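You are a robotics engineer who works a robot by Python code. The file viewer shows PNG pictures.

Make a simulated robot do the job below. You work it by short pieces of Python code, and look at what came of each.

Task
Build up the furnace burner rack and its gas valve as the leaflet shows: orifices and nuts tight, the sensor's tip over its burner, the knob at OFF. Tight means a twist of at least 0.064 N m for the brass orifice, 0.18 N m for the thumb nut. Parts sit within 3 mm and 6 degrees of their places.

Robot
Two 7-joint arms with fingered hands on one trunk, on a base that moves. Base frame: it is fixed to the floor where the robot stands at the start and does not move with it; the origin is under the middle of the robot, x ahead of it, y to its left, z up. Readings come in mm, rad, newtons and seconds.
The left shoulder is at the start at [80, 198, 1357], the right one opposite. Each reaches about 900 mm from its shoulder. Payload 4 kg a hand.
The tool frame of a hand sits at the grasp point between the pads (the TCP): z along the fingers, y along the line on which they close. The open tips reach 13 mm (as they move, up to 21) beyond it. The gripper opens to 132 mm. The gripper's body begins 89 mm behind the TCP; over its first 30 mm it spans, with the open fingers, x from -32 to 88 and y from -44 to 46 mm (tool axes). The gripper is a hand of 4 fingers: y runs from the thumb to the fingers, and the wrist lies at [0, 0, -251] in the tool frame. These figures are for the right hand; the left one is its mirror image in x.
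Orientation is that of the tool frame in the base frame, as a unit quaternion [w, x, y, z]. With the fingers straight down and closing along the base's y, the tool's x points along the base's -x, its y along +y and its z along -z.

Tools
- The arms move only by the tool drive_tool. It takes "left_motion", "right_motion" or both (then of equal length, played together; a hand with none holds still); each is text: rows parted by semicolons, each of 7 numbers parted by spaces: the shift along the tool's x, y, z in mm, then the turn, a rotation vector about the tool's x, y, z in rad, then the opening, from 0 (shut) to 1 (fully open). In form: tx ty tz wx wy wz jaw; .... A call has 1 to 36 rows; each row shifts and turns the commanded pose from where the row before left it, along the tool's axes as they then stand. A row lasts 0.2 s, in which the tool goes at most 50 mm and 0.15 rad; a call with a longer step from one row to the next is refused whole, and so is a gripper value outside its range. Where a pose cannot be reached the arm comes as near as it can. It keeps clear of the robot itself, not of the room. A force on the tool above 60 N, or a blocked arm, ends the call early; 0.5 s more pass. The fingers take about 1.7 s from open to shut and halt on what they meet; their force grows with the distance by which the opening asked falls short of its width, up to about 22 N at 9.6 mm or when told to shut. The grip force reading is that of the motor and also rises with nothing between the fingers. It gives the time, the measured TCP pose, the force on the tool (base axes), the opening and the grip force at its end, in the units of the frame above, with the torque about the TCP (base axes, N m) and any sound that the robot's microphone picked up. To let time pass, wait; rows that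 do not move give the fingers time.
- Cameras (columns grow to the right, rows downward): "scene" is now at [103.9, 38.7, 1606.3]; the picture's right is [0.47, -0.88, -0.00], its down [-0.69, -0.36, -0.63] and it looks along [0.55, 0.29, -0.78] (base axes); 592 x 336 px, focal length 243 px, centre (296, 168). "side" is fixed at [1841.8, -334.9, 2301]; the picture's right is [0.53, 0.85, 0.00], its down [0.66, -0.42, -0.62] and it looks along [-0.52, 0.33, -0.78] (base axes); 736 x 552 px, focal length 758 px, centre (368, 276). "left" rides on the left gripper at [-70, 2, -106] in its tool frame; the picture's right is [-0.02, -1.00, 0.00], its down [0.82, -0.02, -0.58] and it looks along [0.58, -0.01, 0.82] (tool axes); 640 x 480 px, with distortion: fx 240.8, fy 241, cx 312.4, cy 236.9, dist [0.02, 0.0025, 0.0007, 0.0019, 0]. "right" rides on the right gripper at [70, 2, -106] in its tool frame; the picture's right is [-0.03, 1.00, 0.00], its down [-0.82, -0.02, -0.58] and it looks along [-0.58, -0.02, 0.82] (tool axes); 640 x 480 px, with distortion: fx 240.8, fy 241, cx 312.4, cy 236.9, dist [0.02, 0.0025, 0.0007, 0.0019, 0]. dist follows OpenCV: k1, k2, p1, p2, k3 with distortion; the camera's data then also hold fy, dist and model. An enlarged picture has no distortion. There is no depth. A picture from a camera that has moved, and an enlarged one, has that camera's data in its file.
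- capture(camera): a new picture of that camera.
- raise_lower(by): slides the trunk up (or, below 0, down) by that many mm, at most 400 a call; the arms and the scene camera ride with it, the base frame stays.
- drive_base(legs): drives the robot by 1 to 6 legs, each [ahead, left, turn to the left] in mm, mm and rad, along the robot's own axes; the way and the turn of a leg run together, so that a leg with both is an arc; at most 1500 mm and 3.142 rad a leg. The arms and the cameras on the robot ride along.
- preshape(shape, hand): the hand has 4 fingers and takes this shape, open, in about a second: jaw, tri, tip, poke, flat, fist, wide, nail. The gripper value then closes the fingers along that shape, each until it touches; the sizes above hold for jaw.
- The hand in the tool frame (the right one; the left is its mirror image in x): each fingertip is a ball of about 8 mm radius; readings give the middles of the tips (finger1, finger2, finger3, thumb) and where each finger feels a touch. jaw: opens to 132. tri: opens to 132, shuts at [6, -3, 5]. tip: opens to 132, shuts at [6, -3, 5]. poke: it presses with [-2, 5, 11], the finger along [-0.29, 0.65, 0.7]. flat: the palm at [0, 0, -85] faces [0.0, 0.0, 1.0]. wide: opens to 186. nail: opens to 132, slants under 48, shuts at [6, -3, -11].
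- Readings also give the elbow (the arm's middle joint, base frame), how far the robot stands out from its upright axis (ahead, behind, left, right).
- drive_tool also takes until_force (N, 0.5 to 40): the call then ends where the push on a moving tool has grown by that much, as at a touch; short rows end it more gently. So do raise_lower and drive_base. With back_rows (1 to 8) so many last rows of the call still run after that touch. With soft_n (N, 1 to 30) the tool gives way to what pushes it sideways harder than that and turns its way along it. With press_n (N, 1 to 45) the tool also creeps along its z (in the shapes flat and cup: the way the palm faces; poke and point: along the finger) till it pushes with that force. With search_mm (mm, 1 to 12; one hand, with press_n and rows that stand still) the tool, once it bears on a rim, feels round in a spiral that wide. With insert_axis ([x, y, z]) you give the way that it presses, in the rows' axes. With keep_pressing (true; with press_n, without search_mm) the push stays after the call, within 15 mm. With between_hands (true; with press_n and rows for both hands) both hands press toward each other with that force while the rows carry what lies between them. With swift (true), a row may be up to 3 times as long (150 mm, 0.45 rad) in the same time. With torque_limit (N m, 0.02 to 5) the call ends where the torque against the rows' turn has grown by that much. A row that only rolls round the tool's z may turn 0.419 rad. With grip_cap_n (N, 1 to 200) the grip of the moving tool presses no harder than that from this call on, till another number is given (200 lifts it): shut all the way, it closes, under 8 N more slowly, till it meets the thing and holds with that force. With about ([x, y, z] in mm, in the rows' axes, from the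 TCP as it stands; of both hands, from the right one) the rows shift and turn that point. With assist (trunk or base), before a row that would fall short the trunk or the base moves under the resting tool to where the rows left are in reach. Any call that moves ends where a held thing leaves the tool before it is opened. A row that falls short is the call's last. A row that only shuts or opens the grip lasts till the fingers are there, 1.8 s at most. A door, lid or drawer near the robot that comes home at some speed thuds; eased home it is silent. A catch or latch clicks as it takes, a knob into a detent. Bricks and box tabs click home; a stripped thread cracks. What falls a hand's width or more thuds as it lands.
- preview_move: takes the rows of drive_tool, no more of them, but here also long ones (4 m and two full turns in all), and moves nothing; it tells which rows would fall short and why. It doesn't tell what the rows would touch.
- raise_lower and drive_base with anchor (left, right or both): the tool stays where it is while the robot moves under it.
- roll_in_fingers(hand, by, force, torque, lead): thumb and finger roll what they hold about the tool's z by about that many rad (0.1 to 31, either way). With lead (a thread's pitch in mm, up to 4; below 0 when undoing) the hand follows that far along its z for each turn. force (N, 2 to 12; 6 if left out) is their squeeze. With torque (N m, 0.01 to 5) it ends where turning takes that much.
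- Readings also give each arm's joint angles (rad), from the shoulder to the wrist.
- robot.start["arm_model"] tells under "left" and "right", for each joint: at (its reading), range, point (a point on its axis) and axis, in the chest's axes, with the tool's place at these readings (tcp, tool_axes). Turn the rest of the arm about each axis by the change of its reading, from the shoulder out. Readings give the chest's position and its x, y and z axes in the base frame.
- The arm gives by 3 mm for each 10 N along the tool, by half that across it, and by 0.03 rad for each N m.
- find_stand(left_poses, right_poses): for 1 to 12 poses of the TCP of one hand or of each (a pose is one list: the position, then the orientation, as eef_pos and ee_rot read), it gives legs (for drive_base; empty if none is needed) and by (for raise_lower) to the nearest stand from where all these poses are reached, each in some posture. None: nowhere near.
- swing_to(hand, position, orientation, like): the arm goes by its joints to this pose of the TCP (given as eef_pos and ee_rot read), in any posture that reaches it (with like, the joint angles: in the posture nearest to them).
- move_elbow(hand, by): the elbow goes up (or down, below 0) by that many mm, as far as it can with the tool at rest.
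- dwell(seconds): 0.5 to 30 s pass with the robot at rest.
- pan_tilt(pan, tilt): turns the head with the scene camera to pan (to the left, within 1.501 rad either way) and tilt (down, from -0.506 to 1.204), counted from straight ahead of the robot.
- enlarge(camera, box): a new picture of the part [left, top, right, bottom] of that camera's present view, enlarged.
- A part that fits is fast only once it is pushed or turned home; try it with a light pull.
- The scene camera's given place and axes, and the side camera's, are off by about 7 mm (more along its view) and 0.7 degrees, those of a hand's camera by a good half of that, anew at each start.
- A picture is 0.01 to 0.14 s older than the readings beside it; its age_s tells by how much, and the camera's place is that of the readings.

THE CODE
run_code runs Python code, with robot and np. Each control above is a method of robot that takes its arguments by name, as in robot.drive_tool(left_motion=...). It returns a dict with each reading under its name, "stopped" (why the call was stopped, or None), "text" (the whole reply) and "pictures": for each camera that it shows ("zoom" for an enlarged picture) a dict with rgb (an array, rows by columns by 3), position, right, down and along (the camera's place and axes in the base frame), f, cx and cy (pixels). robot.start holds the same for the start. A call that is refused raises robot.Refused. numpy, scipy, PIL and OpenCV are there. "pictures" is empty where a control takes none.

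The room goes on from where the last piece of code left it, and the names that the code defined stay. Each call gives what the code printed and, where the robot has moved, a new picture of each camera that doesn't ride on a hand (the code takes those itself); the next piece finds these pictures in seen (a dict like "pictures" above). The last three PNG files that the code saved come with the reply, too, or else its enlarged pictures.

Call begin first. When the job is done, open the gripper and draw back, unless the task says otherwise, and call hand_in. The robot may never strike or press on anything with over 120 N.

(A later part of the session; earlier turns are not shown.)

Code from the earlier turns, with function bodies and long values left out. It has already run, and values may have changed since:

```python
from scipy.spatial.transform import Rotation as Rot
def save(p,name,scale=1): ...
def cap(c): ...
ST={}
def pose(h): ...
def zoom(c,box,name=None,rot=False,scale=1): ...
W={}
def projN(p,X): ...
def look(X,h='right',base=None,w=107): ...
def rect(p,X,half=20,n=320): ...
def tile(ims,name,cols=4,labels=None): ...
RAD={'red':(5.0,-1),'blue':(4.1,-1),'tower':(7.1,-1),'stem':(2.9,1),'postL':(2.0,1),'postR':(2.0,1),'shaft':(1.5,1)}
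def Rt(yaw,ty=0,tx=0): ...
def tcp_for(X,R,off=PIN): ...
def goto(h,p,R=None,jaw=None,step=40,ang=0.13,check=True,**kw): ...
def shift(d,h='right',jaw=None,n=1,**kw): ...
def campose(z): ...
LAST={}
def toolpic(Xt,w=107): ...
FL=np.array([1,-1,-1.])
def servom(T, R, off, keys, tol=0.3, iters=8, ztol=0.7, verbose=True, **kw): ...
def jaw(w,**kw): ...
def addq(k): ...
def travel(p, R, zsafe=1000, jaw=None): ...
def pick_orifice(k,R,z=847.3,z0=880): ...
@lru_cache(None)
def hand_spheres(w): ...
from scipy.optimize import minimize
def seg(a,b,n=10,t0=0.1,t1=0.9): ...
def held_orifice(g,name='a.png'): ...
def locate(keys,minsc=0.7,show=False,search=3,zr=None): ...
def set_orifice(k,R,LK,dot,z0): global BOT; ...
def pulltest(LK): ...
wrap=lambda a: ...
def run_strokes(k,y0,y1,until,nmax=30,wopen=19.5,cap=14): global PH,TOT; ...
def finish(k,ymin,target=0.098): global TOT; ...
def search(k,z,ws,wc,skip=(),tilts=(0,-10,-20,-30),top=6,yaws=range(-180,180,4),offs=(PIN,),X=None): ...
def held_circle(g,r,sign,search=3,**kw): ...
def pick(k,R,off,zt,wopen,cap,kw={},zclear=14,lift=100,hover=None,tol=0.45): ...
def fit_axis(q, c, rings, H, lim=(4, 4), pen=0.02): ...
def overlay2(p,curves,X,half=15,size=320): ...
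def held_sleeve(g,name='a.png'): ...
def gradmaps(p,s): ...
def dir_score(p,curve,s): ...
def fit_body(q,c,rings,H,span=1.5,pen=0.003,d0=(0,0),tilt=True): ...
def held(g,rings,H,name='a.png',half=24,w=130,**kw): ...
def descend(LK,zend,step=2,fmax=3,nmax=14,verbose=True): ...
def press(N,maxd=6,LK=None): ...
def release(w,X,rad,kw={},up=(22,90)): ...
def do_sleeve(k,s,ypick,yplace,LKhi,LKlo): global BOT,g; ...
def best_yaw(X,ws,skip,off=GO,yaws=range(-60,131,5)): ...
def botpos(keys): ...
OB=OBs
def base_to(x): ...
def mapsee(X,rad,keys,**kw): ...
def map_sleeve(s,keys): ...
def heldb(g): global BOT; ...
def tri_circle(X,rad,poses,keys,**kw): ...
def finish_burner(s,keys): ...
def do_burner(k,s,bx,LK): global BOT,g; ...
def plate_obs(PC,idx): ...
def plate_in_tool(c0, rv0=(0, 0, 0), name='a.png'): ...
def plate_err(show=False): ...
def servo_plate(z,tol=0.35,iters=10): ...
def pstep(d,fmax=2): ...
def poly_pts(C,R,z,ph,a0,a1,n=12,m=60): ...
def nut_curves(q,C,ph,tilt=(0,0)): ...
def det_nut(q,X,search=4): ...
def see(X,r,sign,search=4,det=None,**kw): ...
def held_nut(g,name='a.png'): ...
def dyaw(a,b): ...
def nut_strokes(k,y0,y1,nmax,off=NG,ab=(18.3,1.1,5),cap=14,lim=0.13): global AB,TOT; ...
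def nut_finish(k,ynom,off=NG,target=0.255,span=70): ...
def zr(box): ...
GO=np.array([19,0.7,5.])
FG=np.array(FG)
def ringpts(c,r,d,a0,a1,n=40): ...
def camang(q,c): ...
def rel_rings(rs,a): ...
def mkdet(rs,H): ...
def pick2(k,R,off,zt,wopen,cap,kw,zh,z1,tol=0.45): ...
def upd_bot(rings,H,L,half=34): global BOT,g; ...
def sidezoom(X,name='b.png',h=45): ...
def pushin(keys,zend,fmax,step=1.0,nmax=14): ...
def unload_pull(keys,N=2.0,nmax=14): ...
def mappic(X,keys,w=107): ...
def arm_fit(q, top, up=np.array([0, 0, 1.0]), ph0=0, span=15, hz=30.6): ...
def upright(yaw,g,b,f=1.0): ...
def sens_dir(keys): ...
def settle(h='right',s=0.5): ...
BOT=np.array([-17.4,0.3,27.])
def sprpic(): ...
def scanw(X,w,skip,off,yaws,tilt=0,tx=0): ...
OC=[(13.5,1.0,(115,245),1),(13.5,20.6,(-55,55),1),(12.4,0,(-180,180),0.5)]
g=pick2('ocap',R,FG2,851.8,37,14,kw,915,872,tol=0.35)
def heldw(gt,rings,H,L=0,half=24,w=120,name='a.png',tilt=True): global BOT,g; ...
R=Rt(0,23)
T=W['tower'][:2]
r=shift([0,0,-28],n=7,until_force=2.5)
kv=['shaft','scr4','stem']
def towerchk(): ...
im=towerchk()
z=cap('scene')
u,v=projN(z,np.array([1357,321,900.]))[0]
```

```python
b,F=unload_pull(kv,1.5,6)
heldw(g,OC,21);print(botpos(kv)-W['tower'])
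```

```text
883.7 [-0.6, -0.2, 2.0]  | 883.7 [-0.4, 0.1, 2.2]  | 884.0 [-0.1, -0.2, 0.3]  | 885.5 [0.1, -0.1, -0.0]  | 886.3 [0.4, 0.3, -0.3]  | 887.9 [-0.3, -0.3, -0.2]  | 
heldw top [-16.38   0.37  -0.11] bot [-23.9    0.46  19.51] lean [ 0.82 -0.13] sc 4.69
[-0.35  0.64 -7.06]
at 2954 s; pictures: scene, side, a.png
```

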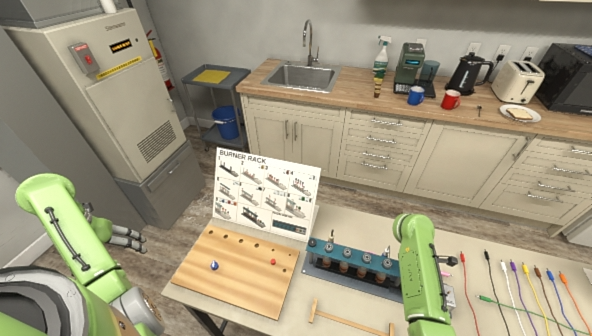

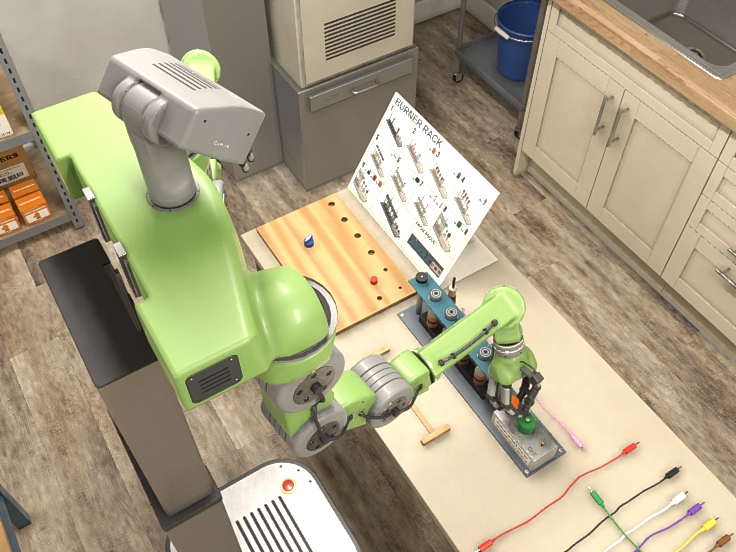

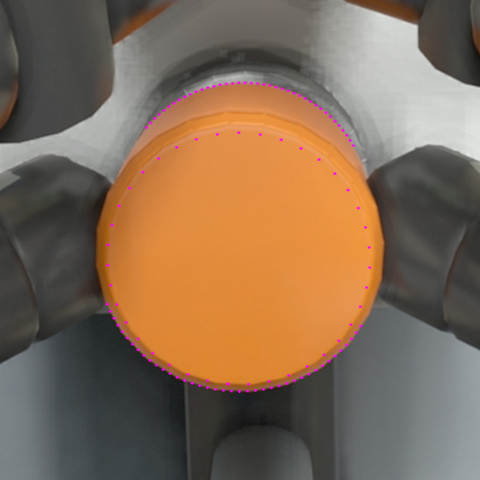

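```python
servom([*T,887],R,BOT,kv,tol=0.3,ztol=1.5)
b,F=pushin(kv,882,1.5,step=0.8,nmax=8)
r=settle();p,R0=pose('right');print(r['right_mean force'],r['right_ft_torque'],R0@BOT,R0@np.array([19,0,13]))
jaw(34);r=settle();print(r.get('right_touch'),r['right_mean force'])
r=shift([1,0,30],n=6,until_force=2.5);print(r['stopped']);assert not r['stopped']
r=shift([15,0,60],n=6,until_force=2.5);print(r['stopped']);assert not r['stopped']
shift([20,0,60],n=3)
OB['ocap']=(*T,13.5,906.3)
goto('right',[1400,220,1070],Rt(-60))
goto('right',[1400,200,985],Rt(-90,-35),jaw=0.9,step=25);settle()
q=mappic(W['tower'],['scr3','shaft','stem','postR'],107);print(LAST['loc'])
c=np.r_[T,905.8];a=camang(q,c)
cv=[ringpts(c,13.5,1,a+115,a+245,20),ringpts(c,13.5,20.8,a-70,a+70,20),ringpts(c,13,30.8,a-70,a+70,20)]
q2=mappic(W['stem']-[0,0,20],['scr3','shaft','stem','postR'],107);c2=np.r_[W['stem'][:2],903.2];a=camang(q2,c2)
tile([overlay2(q,cv,c-[0,0,14],28,560),overlay2(q2,[ringpts(c2,16.5,0,0,360,40),ringpts(c2,16.5,28.2,a-70,a+70,20)],c2-[0,0,10],32,560)],'a.png',2)
```

```text
servom 1 err [-0.22 -0.01 -0.43] tilt [ 0.13 -0.15  0.02] (['shaft', 'scr4', 'stem'], 0.029, array([ 0.55,  0.26, -0.61, -0.49,  2.13, -0.53]))
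886.8 [0.0, -0.1, -0.0]  | 885.6 [0.0, -0.1, 0.1]  | 885.0 [-0.1, -0.1, 0.1]  | 884.4 [-0.2, 0.1, 0.2]  | 883.7 [-0.2, 0.3, 0.4]  | 883.3 [1.8, -0.5, 3.4]  | 
[1.45, -0.72, 2.81] [-0.01, 0.03, 0.02] [-14.29  -0.46 -27.34] [22.58  0.   -4.47]
None [0.0, -0.26, 0.28]
None
None
(['scr3', 'shaft', 'postR'], 0.278, array([-0.71, -0.88,  0.37, -1.59,  1.81, -2.53]))
at 2994 s; pictures: scene, side, a.png
```

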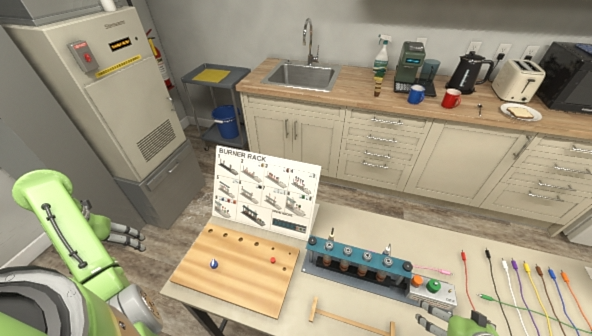

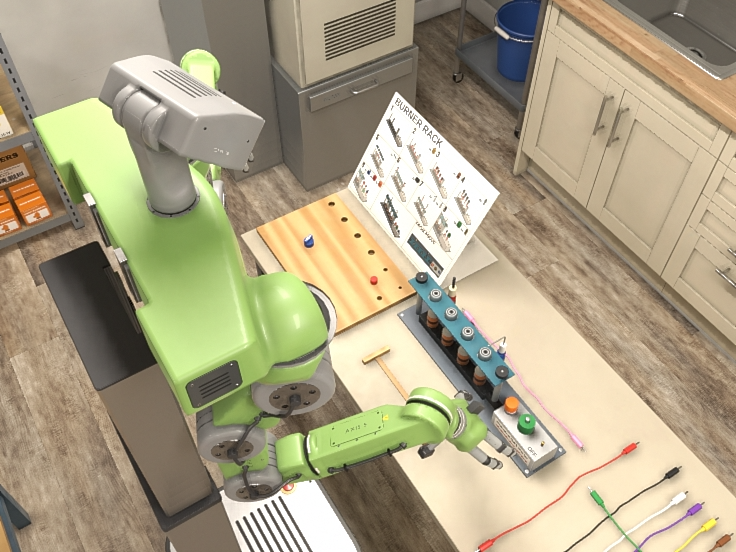

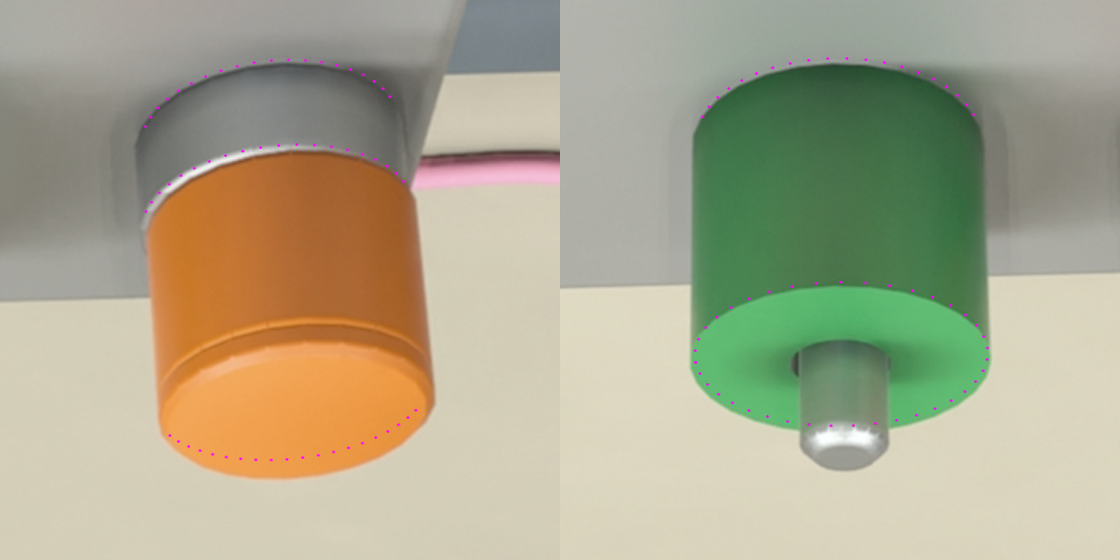

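```python
goto('right',[1380,210,1075],Rt(-90),jaw=28/132)
base_to(880)
scanw(np.array([1406.3,321.8,914.3]),(0,18,28),('stem',),GO,range(-180,-59,15))
R=Rt(-90);X=W['rcap']
goto('right',tcp_for([*X[:2],1050],R,GO),R)
goto('right',tcp_for([*X[:2],915],R,GO),R,step=25);settle()
RC=[(9,0.8,(115,245),1),(9,14.8,(-55,55),1),(8.1,0,(-180,180),0.5)]
q=look(X-[0,0,5]);t,b,cv,sc=fit_body(q,X,rel_rings(RC,camang(q,X)),15,tilt=False,span=2.5);print(t,sc);tile([overlay2(q,cv,t-[0,0,6],18,600)],'a.png')
```

```text
base [879.0, -219.0, 1.564] None
t0 x19 -180:3coil -165:3coil -150:3coil -135:3coil -120:3coil -105:3coil -90:3coil -75:3coil -60:3coil
[892.45 276.12 850.87] 4.034316460474831
at 3003 s; pictures: scene, side, a.png
```

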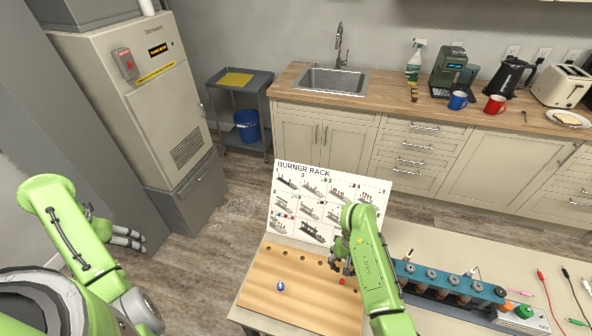

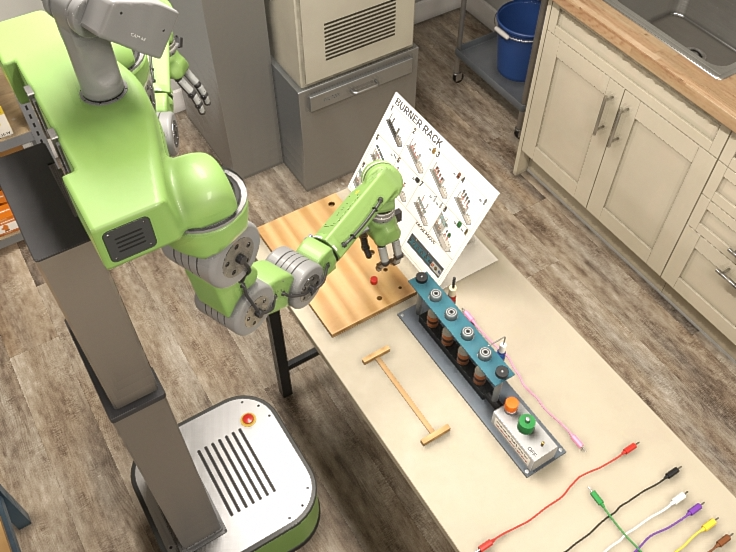

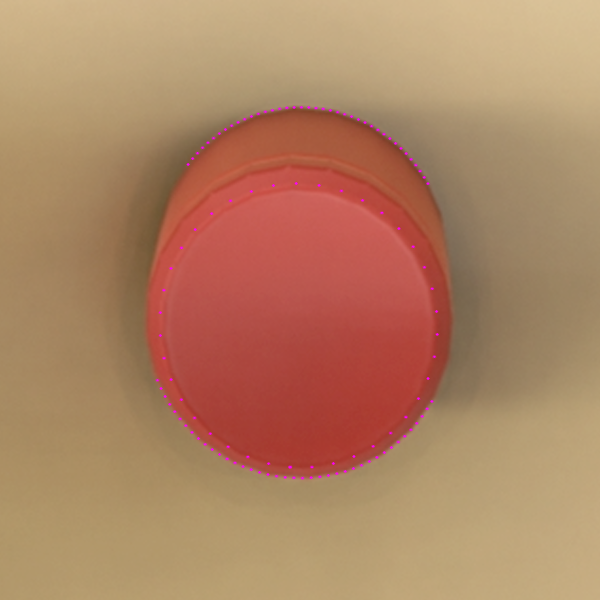

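```python
RC=[(9,0.8,(115,245),1),(9,14.8,(-55,55),1),(7.9,0,(-180,180),0.5)]
det_rc=mkdet(RC,15);RAD['rcap']=(0,0);kw=dict(det=det_rc,minsc=1.8)
GO2=np.array([18.7,0.7,5])
g=pick2('rcap',R,GO2,847.2,28,12,kw,915,866,tol=0.35)
r=settle();print(r.get('right_touch'),r['right_mean force'])
g=held(g,RC,15,name='c.png',half=20)
r=shift([0,0,20],n=4,until_force=6);print(r['stopped'],settle()['right_mean force'],settle().get('right_touch'))
upd_bot(RC,15,0,20)
```

```text
clear (52.954562460709724, 'pl66')
  servo 6 err [-0.01  0.72 -0.68] tilt [ 0.07 -0.03 -0.17] C [892.46 275.65 850.87] sc 3.67
gripped [18.14  0.23  0.99] sc 3.40 [[18.0, 9.1, 3.5], None, None, [18.6, -9.0, 4.1]] [-0.03, 0.27, -0.21] 8.2
[[17.9, 8.4, 4.2], None, None, [18.4, -8.1, 3.8]] [-0.27, -0.28, 0.12]
held top [16.93  0.38  0.99] bot [17.38  0.16 15.99] sc 4.08
None [0.38, -0.61, 0.07] [[18.7, 7.5, 4.4], None, None, [18.1, -9.1, 4.0]]
held top [16.88  0.33  0.99] bot [17.48  0.19 15.99] sc 4.14
at 3017 s; pictures: scene, side, c.png, a.png
```

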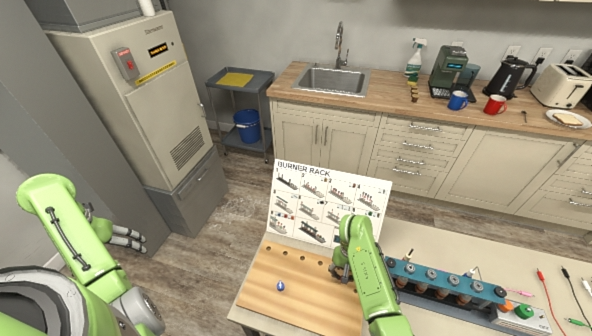

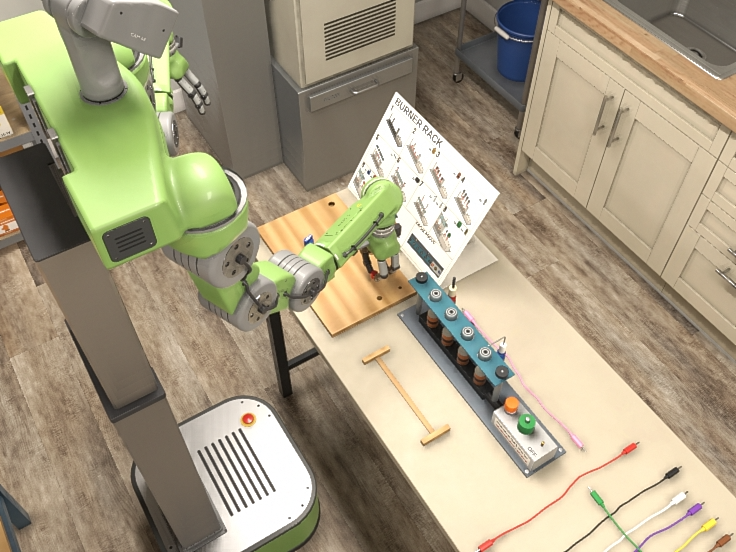

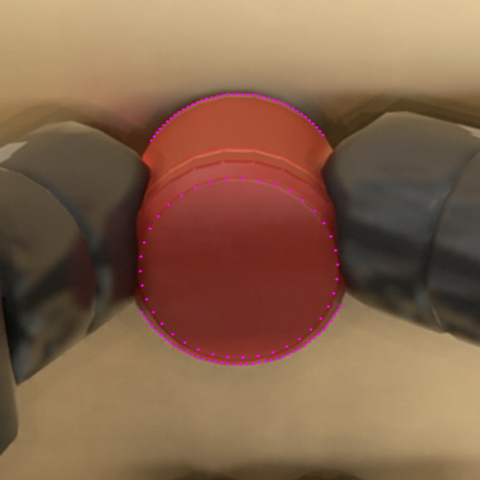

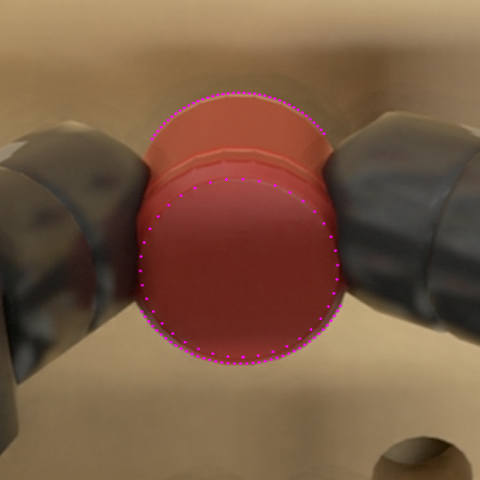

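```python
OB.pop('rcap',None)
shift([0,0,80],n=3)
p,R0=pose('right');goto('right',[p[0]+40,225,1070],R0,step=30)
base_to(1170)
R=Rt(-105)
goto('right',tcp_for([1406,250,1050],R,BOT),R)
goto('right',tcp_for([1406.3,321.8,1030],R,BOT),R)
goto('right',tcp_for([1406.3,321.8,965],R,BOT),R,step=20,until_force=3);settle()
kv=['stem','shaft','scr3','postR']
upd_bot(RC,15,0,20);T=W['stem'][:2]
servom([*T,955],R,BOT,kv,tol=0.4,ztol=1.5,show=True);save(cap('right'),'b.png')
```

```text
base [1171.1, -219.5, 1.57] None
held top [16.61  0.14  0.99] bot [16.94  0.16 15.99] sc 5.51
  servom 3 err [-0.18 -0.04  0.44] tilt [-0.11 -0.03 -0.05] (['shaft', 'scr3', 'postR'], 0.013, array([ 0.65,  0.42,  0.18, -0.19,  0.26, -1.13]))
at 3031 s; pictures: scene, side, a.png, loc.png, b.png
```

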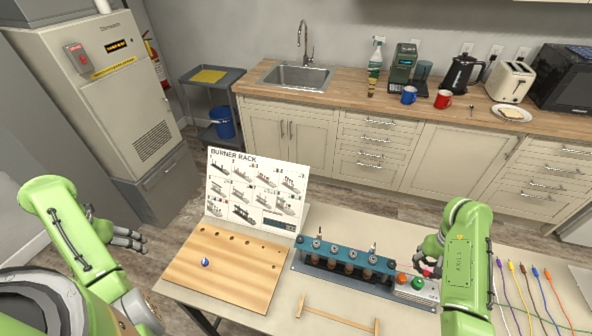

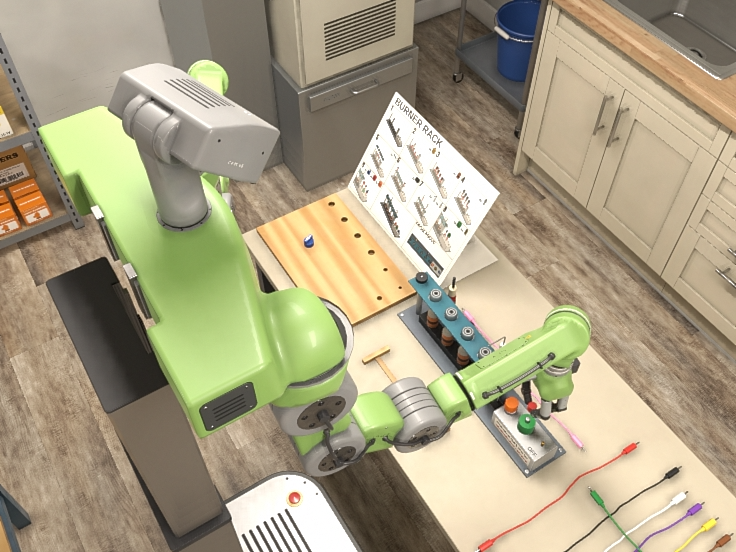

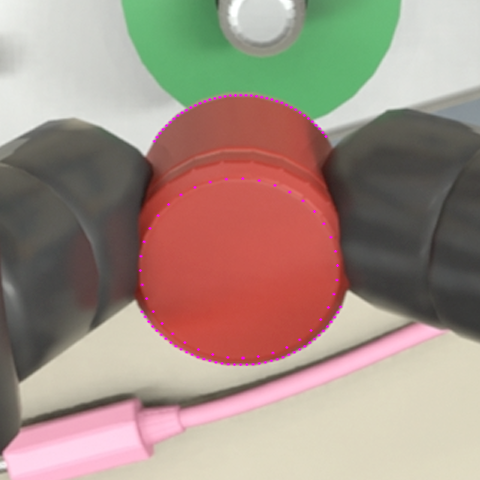

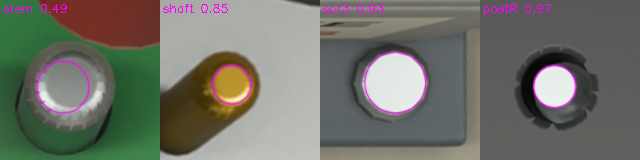

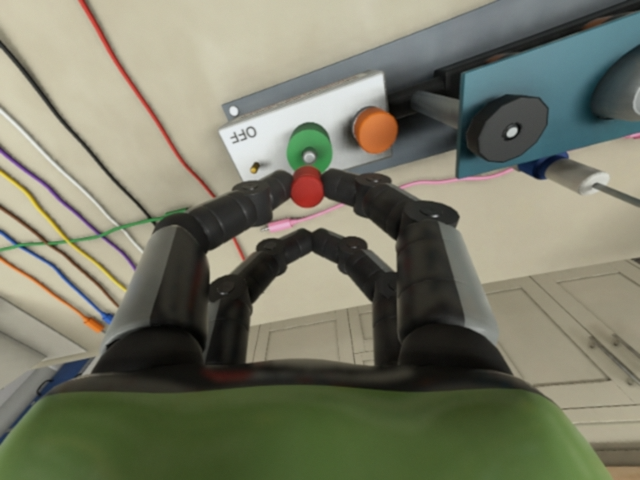

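```python
kv=['shaft','scr3','postR']
q=mappic(W['stem'],kv);c=W['stem']
t,b,cv,sc=fit_body(q,c,rel_rings([(5,2,(95,265),1),(2.9,0,(-180,180),0.4)],camang(q,c)),10,tilt=False);print(t-c,sc)
im=overlay2(q,cv,t,12,480)
T=t[:2] if np.hypot(*(t-c)[:2])<1.2 else c[:2]
r=shift([0,0,-32],n=6,until_force=2.5);assert not r['stopped']
upd_bot(RC,15,0,20)
servom([*T,917.5],R,BOT,kv,tol=0.25,show=True,iters=10)
z,F=descend(kv,901,step=1.5,fmax=2.5)
q=toolpic(g+[0,0,6],150);upd_bot(RC,15,0,20);print(botpos(kv)-np.r_[T,903.2],settle().get('right_touch'));sidezoom([1400,321,905],'c.png',61);tile([im],'b.png')
```

```text
[-0.26  0.38  0.  ] 3.7223756508675243
held top [16.4   0.12  0.99] bot [17.3   0.19 15.99] sc 4.86
  servom 9 err [ 0.05  0.18 -0.19] tilt [-0.19 -0.23 -0.  ] (['scr3', 'postR'], 0.007, array([ 0.34,  0.54, -0.62, -0.96, -1.06,  1.44]))
915.6 [-0.0, -0.2, -0.3] | 914.8 [-0.1, -0.1, 0.3] | 912.2 [-0.1, 0.0, -0.5] | 910.6 [-0.1, -0.1, -0.5] | 908.9 [-0.5, 0.2, 0.1] | 906.9 [0.3, -0.1, -0.2] | 906.2 [-0.5, 0.4, 0.1] | 904.1 [-0.9, -0.2, 0.1] | 903.6 [-0.4, -0.6, -0.3] | 901.4 [-0.3, 0.0, 1.3] | 901.3 [-0.4, -0.2, 2.0] STOP
held top [15.98  0.13  0.99] bot [17.    0.27 15.99] sc 4.21
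[ 0.45 -0.29 -1.04] [[17.6, 8.0, 4.3], None, None, [17.6, -9.6, 6.0]]
at 3053 s; pictures: scene, side, a.png, c.png, b.png
```

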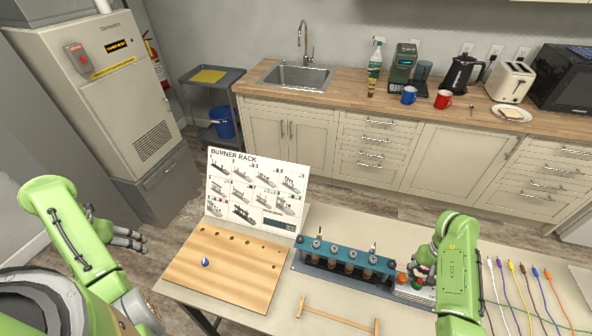

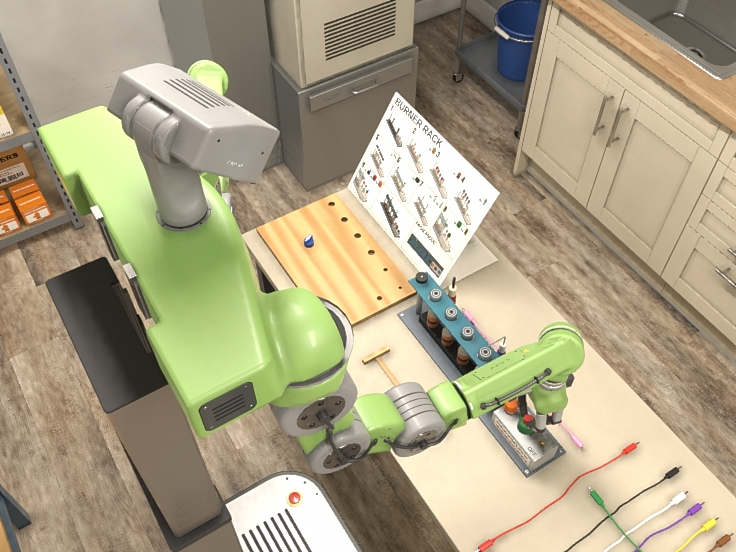

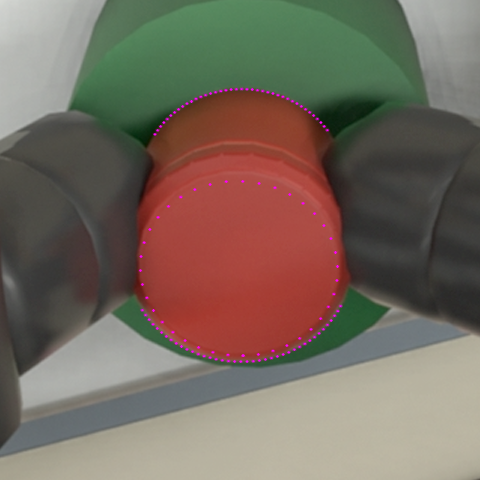

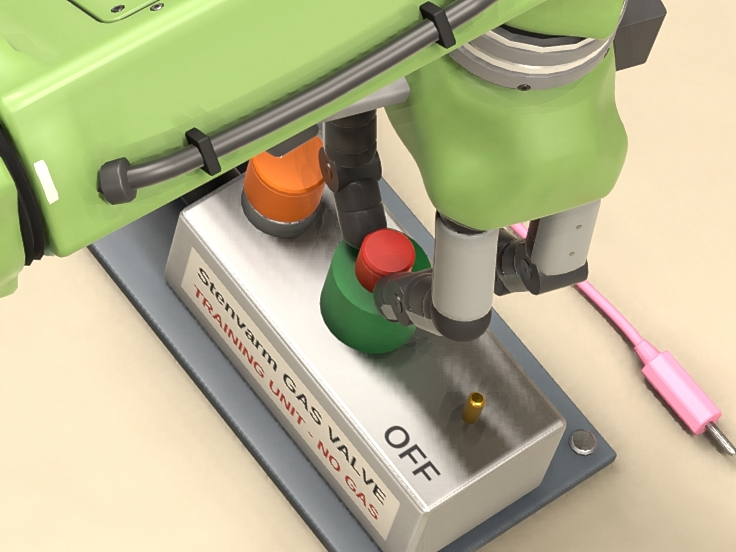

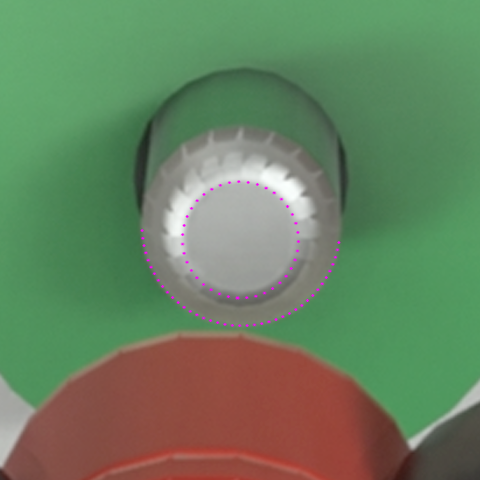

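```python
shift([0,0,1.5]);print(settle()['right_mean force'])
jaw(26);r=settle();print(r.get('right_touch'),r['right_mean force'])
r=shift([0,0,25],n=5,until_force=2.5);print(r['stopped']);assert not r['stopped']
c=np.r_[W['stem'][:2],918.1];q=mappic(c-[0,0,8],kv,107);t,b,cv,sc=fit_body(q,c,rel_rings(RC,camang(q,c)),15);print(t-c,b-c,sc);im=overlay2(q,cv,c-[0,0,12],26,480)
OB['rcap']=(*W['stem'][:2],9,918.3)
shift([0,0,130],n=5)
for off in(GO,FG,np.array([1,0.4,5.])):scanw(np.array([1456.4,325.8,886]),(0,26,36),('shaft',),off,range(-195,106,15))
for off in(GO,FG):scanw(np.array([1456.4,325.8,898]),(0,8,20),('shaft',),off,range(-195,106,15))
goto('right',[1380,220,1075],Rt(-90),jaw=40/132)
base_to(760)
R=Rt(-90);X=W['knob']
goto('right',tcp_for([*X[:2],1050],R,GO),R)
goto('right',tcp_for([*X[:2],915],R,GO),R,step=25);settle()
q=look(X-[0,0,10]);tile([im,overlay2(q,[],X-[0,0,10],22,480),rect(q,X,18,480)],'a.png',3)
```

```text
[-1.58, -0.23, -0.33]
None [-0.24, 0.22, -0.12]
None
[-0.02  0.16  0.  ] [ -0.02  -0.02 -15.  ] 4.282770753985858
t0 x19 -195:3valv -180:3valv -165:3valv -150:3valv -135:3valv -120:3valv -105:-7coil -90:-15coil -75:-13coil -60:-10coil -45:-21coil -30:-20coil -15:-14coil 0:-10coil 15:-11coil 30:-15coil 45:-23coil 60:-16coil 75:-6coil 90:-11coil 105:-9coil
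t0 x-17 -195:-13coil -180:-10coil -165:-11coil -150:-15coil -135:-22coil -120:-18coil -105:-7coil -90:-15coil -75:-13coil -60:-3coil -45:3valv -30:3valv -15:3valv 0:3valv 15:3valv 30:3valv 45:3valv 60:3valv 75:-5coil 90:-10coil 105:-9coil
t0 x1 -195:3valv -180:3valv -165:3valv -150:3coil -135:-4coil -120:-14coil -105:-19coil -90:-9coil -75:-13coil -60:-20coil -45:-11coil -30:-2coil -15:3valv 0:3valv 15:3valv 30:2coil 45:-5coil 60:-13coil 75:-13coil 90:-6coil 105:-9coil
t0 x19 -195:15valv -180:15valv -165:15valv -150:15valv -135:15coil -120:8coil -105:2coil -90:-2rcap -75:-1rcap -60:-0coil -45:-11rcap -30:-17coil -15:-14coil 0:-10coil 15:-11coil 30:-15coil 45:-14rcap 60:-4rcap 75:4coil 90:1rcap 105:2rcap
t0 x-17 -195:-13coil -180:-10coil -165:-11coil -150:-15coil -135:-15rcap -120:-8rcap -105:2coil -90:-2rcap -75:-1rcap -60:4coil -45:10coil -30:15valv -15:15valv 0:15valv 15:15valv 30:15valv 45:15coil 60:9coil 75:5coil 90:1rcap 105:2rcap
base [760.2, -217.3, 1.578] None
at 3067 s; pictures: scene, side, a.png
```

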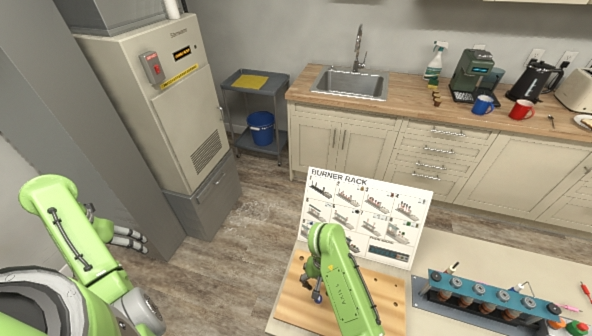

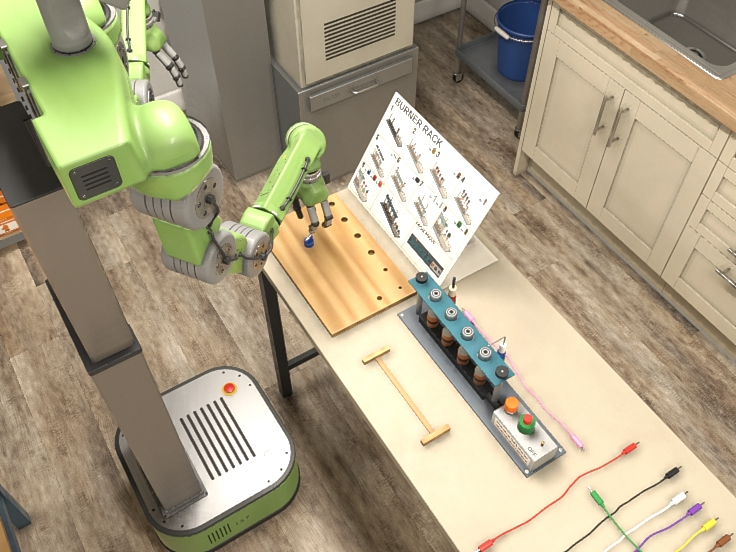

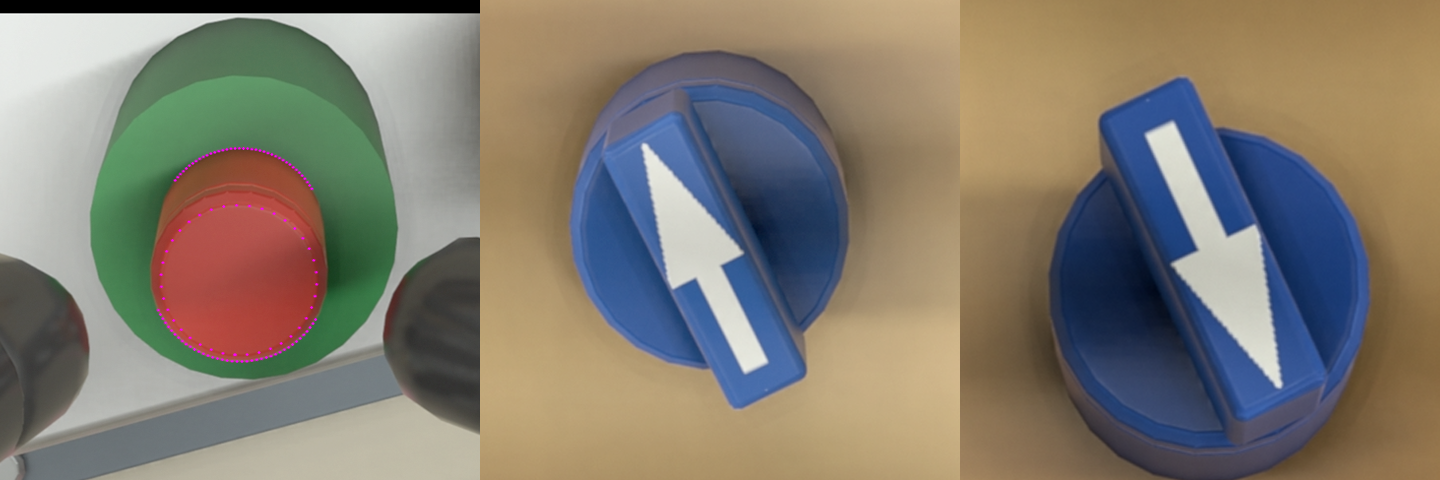

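```python
qa=q
R=Rt(-155);goto('right',tcp_for([701.5,200.3,900],R,GO),R,step=20);settle();qb=look(X-[0,0,10])
def seg(a,b,n=14):return np.linspace(a,b,n)
def knob_curves(q,c,ph,lean=(0,0),P=None):
    P=KP if P is None else P
    tail,neck,tip,hw,hh,rb,H,Hb=P
    Rr=Rot.from_rotvec([lean[1]/H,-lean[0]/H,0]).as_matrix();Rz=Rot.from_euler('z',ph,degrees=True).as_matrix()
    A=[seg([tail,hw,0],[neck,hw,0]),seg([tail,-hw,0],[neck,-hw,0]),seg([neck,hh,0],[tip,0,0]),seg([neck,-hh,0],[tip,0,0]),seg([tail,-hw*.8,0],[tail,hw*.8,0],6),seg([neck,hw*1.2,0],[neck,hh*.85,0],6),seg([neck,-hw*1.2,0],[neck,-hh*.85,0],6)]
    out=[a@Rz.T@Rr.T+c for a in A];a=camang(q,c)
    for r,d,a0,a1 in[(rb,H-0.3,-55,55),(rb,H-Hb+0.6,110,150),(rb,H-Hb+0.6,-150,-110)]:
        out.append(ringpts(np.zeros(3),r,d,a+a0,a+a1,24)@Rr.T+c)
    return out
KW=np.array([1,1,1,1,1,.6,.6,1.5,.6,.6])
KP=[-9.9,0.2,11.2,1.25,3.4,12.3,26,14.5]
def ksc(q,c,ph,lean,s,P=None):return sum(w*dir_score(q,cv,s) for w,cv in zip(KW,knob_curves(q,c,ph,lean,P)))/KW.sum()
def nm(f,x,h,n=400):
    return minimize(f,x,method='Nelder-Mead',options=dict(initial_simplex=np.vstack([x,x+np.diag(h)]),xatol=0.02,fatol=0.001,maxfev=n))
def fit_knob(q,c,ph,tilt=False,span=1.5):
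    best=None
    for dx,dy in[(0,0),(span,0),(-span,0),(0,span),(0,-span)]:
        x=np.array([dx,dy,ph,0,0.][:5 if tilt else 3],float)
        for s,h in((4,0.7),(1.3,0.25)):
            o=nm(lambda x:-ksc(q,c+[x[0],x[1],0],x[2],x[3:] if tilt else(0,0),s)+(0.003*(x[3]**2+x[4]**2) if tilt else 0),x,h*np.array([1,1,4,1,1][:len(x)]),150);x=o.x
        if best is None or o.fun<best.fun:best=o
    x=np.r_[best.x,0,0][:5];t=c+[x[0],x[1],0];LAST.update(ph=x[2],lean=x[3:],kcv=knob_curves(q,t,x[2],x[3:]));return t,-best.fun
ims=[]
for q in(qa,qb):
    t,sc=fit_knob(q,np.array([701.5,200.3,862]),-65);print(t,LAST['ph'],sc,q['position']);ims.append(overlay2(q,LAST['kcv'],t-[0,0,10],22,600))
tile(ims,'a.png',2)
```

```text
[701.62 200.71 862.  ] -65.86132066474994 4.410038515101923 [ 696.92  148.05 1032.69]
[700.54 201.26 862.  ] -66.63872030227222 4.321634635447998 [ 654.63  181.96 1016.29]
at 3071 s; pictures: scene, side, a.png
```

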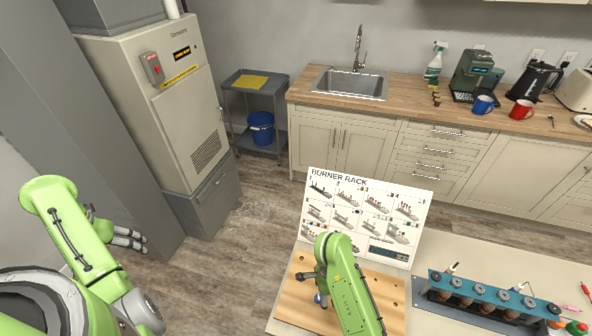

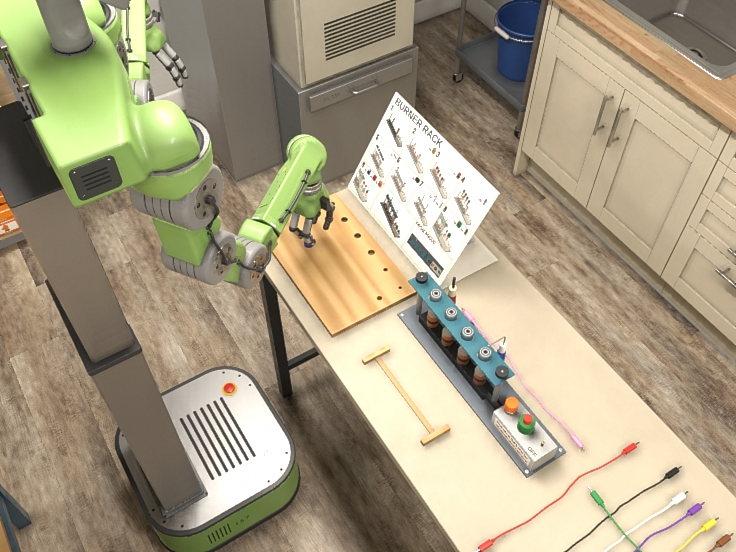

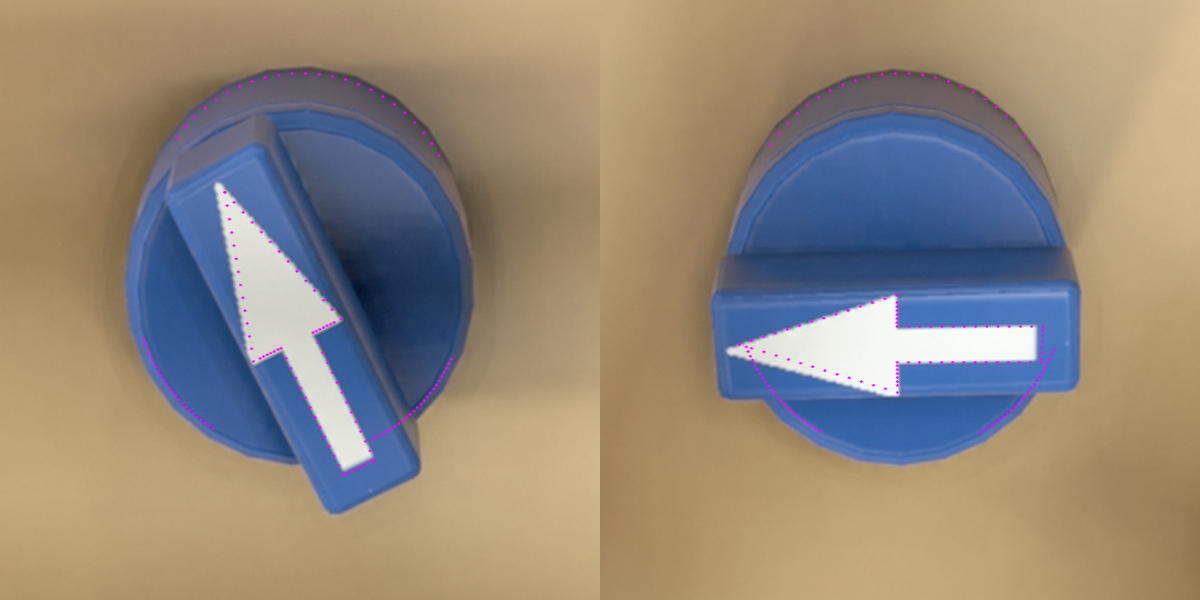

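```python
def full(x):
    P=[x[0],x[1],x[2],1.2,3.45,x[3],x[4],x[5]];return P
def obj(x,s):
    P=full(x);zt=836+x[4]
    return -(ksc(qa,np.array([x[6],x[7],zt]),x[10],(0,0),s,P)+ksc(qb,np.array([x[8],x[9],zt]),x[11],(0,0),s,P))
x=np.array([-9.65,-0.1,11.8,12.7,26,16,701.6,200.6,700.6,201.2,-65.5,-66.4])
for s in(3,1.5,1.2):
    o=minimize(obj,x,args=(s,),method='Powell',options=dict(xtol=0.01,ftol=1e-4,direc=np.diag([.2]*10+[.5,.5]),maxfev=900));x=o.x;print(np.round(x,2),o.fun)
ims=[overlay2(q,knob_curves(q,np.array([x[6+2*i],x[7+2*i],836+x[4]]),x[10+i],(0,0),full(x)),np.array([701,201,852]),22,600) for i,q in enumerate((qa,qb))];tile(ims,'a.png',2)
xk=x.copy()
pf=tcp_for([1456.4,325.8,896],Rt(-180),GO)
qq=Rot.from_matrix(Rt(-180)).as_quat();print(robot.find_stand(right_poses=[[*map(float,pf),float(qq[3]),*map(float,qq[:3])]])['text'][:400]);print(ST['right_joint angles'] if 'right_joint angles' in ST else [k for k in ST]);print([j['range'] for j in robot.start['arm_model']['right']['joints']] if 'joints' in robot.start['arm_model']['right'] else robot.start['arm_model']['right'])
```

```text
[ -9.56   0.01  12.69  12.69  26.48  15.92 701.67 200.58 700.61 201.13 -65.01 -64.99] -13.307636802738806
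[ -9.64  -0.06  12.68  12.62  26.52  16.29 701.69 200.52 700.63 201.05 -64.91 -65.  ] -12.267331246115669
[ -9.64  -0.05  12.68  12.61  26.53  16.32 701.68 200.52 700.63 201.05 -64.97 -65.  ] -11.677317096216873
legs: [[150.0, -225.0, 0.0]]
by: 0.0
[-0.585, 0.065, 0.349, 1.372, 2.346, 2.231, 2.499]
{'at': [-0.4674, -0.61436, 1.48894, 1.18613, 1.84656, 2.86025, 0.74334], 'range': [[-1.8675, 1.8675], [-1.15192, 2.16421], [-0.45379, 1.65806], [0.03491, 2.56563], [-2.86234, 2.86234], [-2.86234, 2.86234], [-3.00197, 3.00197]], 'point': [[78.0, -198.3, 100.2], [78.1, -198.3, 0.1], [-8.1, -241.8, -137.2], [127.7, -173.3, -217.1], [219.7, -126.8, -202.8], [383.0, -44.4, -104.9], [383.1, -44.4, -174.9]], 'axis': [[0.0014, 0.0005, -1.0], [0.4506, -0.8927, 0.0001], [0.4506, -0.8927, 0.0001], [0.4506, -0.8927, 0.0001], [0.7871, 0.3973, 0.4718], [0.6385, 0.5863, -0.4987], [0.0018, 0.0006, -1.0]], 'slides': [False, False, False, False, False, False, False], 'tcp': [383.5, -44.3, -356.2], 'tool_axes': [[-1.0, 0.0, -0.0018], [0.0, 1.0, 0.0006], [0.0018, 0.0006, -1.0]]}
at 3071 s; pictures: scene, side, a.png
```

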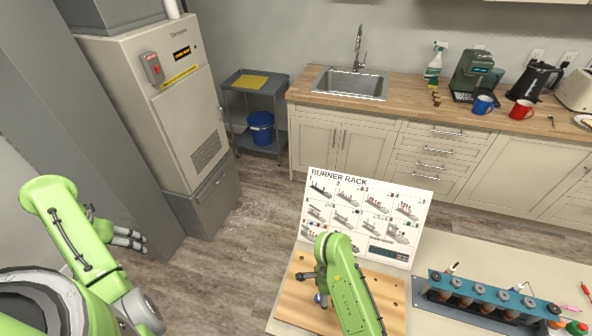

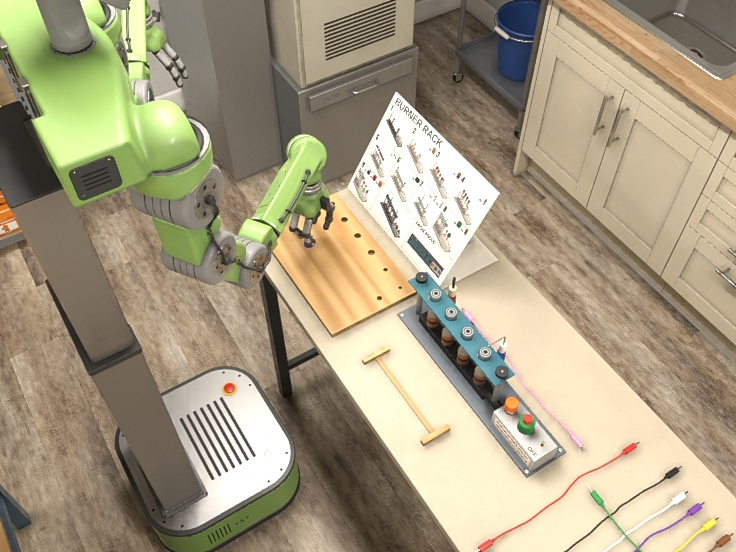

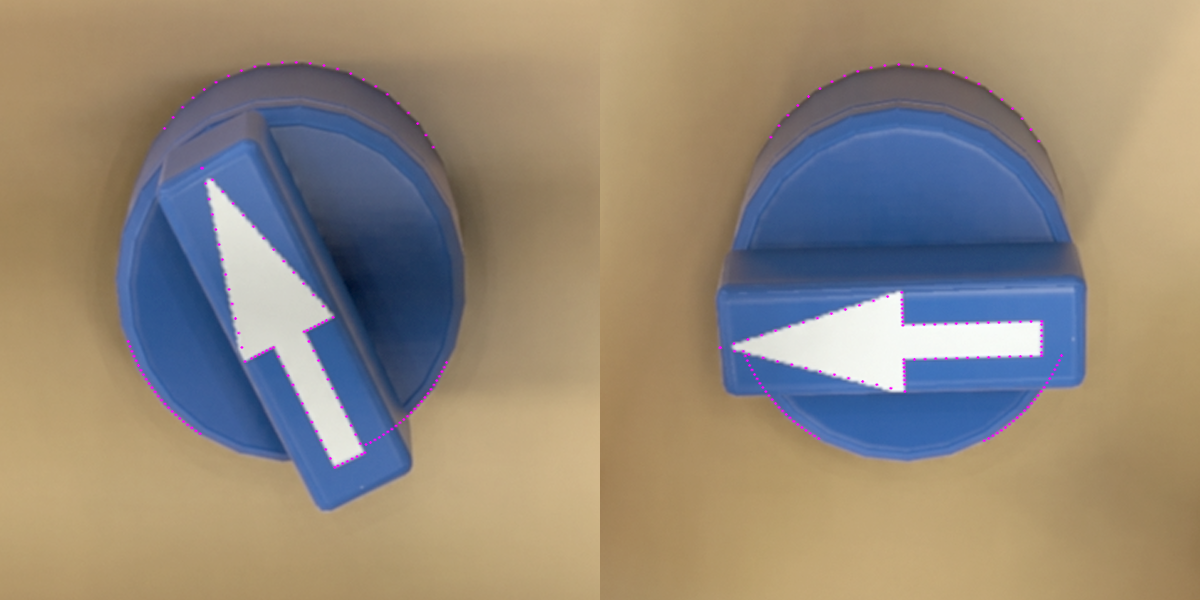

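```python
KP=[-9.64,-0.05,12.68,1.2,3.45,12.62,26.5,16.3];KPH=-65
def det_knob(z,X,search):
    t,sc=fit_knob(z,np.array(X,float),KPH);cv=LAST['kcv'];LAST['ov']=lambda:overlay2(z,cv,t-[0,0,10],24,480);return t,sc
W['knob']=np.array([701.1,200.8,862.5]);RAD['knob']=(0,0);kw=dict(det=det_knob,minsc=2.5)
R=Rt(-155);GO2=np.array([18.5,0.5,5])
g=pick2('knob',R,GO2,857.3,35,12,kw,895,875,tol=0.35)
def heldk(name='a.png'):
    global g,BOT,KREL
    q=toolpic(g+[0,0,10],130);t,sc=fit_knob(q,g*FL,90,tilt=True,span=1.0);ln=LAST['lean'];KREL=LAST['ph']
    g=t*FL;BOT=(t+[ln[0],ln[1],-KP[6]])*FL;LAST['hw']=overlay2(q,LAST['kcv'],t-[0,0,10],24,480)
    if name:tile([LAST['hw']],name)
    print('knob top',g,'bot',BOT,'arrow rel tool x %.1f'%KREL,'sc %.2f'%sc)
settle();heldk('c.png');r=settle();print(r.get('right_touch'))
r=shift([0,0,20],n=4,until_force=6);print(r['stopped'],settle()['right_mean force'],settle().get('right_touch'))
heldk()
```

```text
clear (263.88494209433253, 'pl0')
  servo 6 err [ 0.06 -0.14 -0.23] tilt [ 0.16 -0.02 -0.02] C [701.2  201.31 862.5 ] sc 5.67
gripped [18.38  1.4   0.03] sc 5.71 [[18.2, 14.4, 5.0], None, None, [18.1, -11.5, 5.9]] [-0.12, -0.13, 0.08] 12.3
knob top [18.14  1.82  0.03] bot [18.14  1.9  26.53] arrow rel tool x 90.1 sc 5.77
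[[17.9, 14.0, 4.4], None, None, [17.5, -12.2, 4.9]]
None [0.14, -0.3, -0.06] [[18.7, 14.1, 5.3], None, None, [17.7, -12.5, 4.0]]
knob top [18.1   1.87  0.03] bot [17.91  1.81 26.53] arrow rel tool x 90.2 sc 5.73
at 3087 s; pictures: scene, side, c.png, a.png
```

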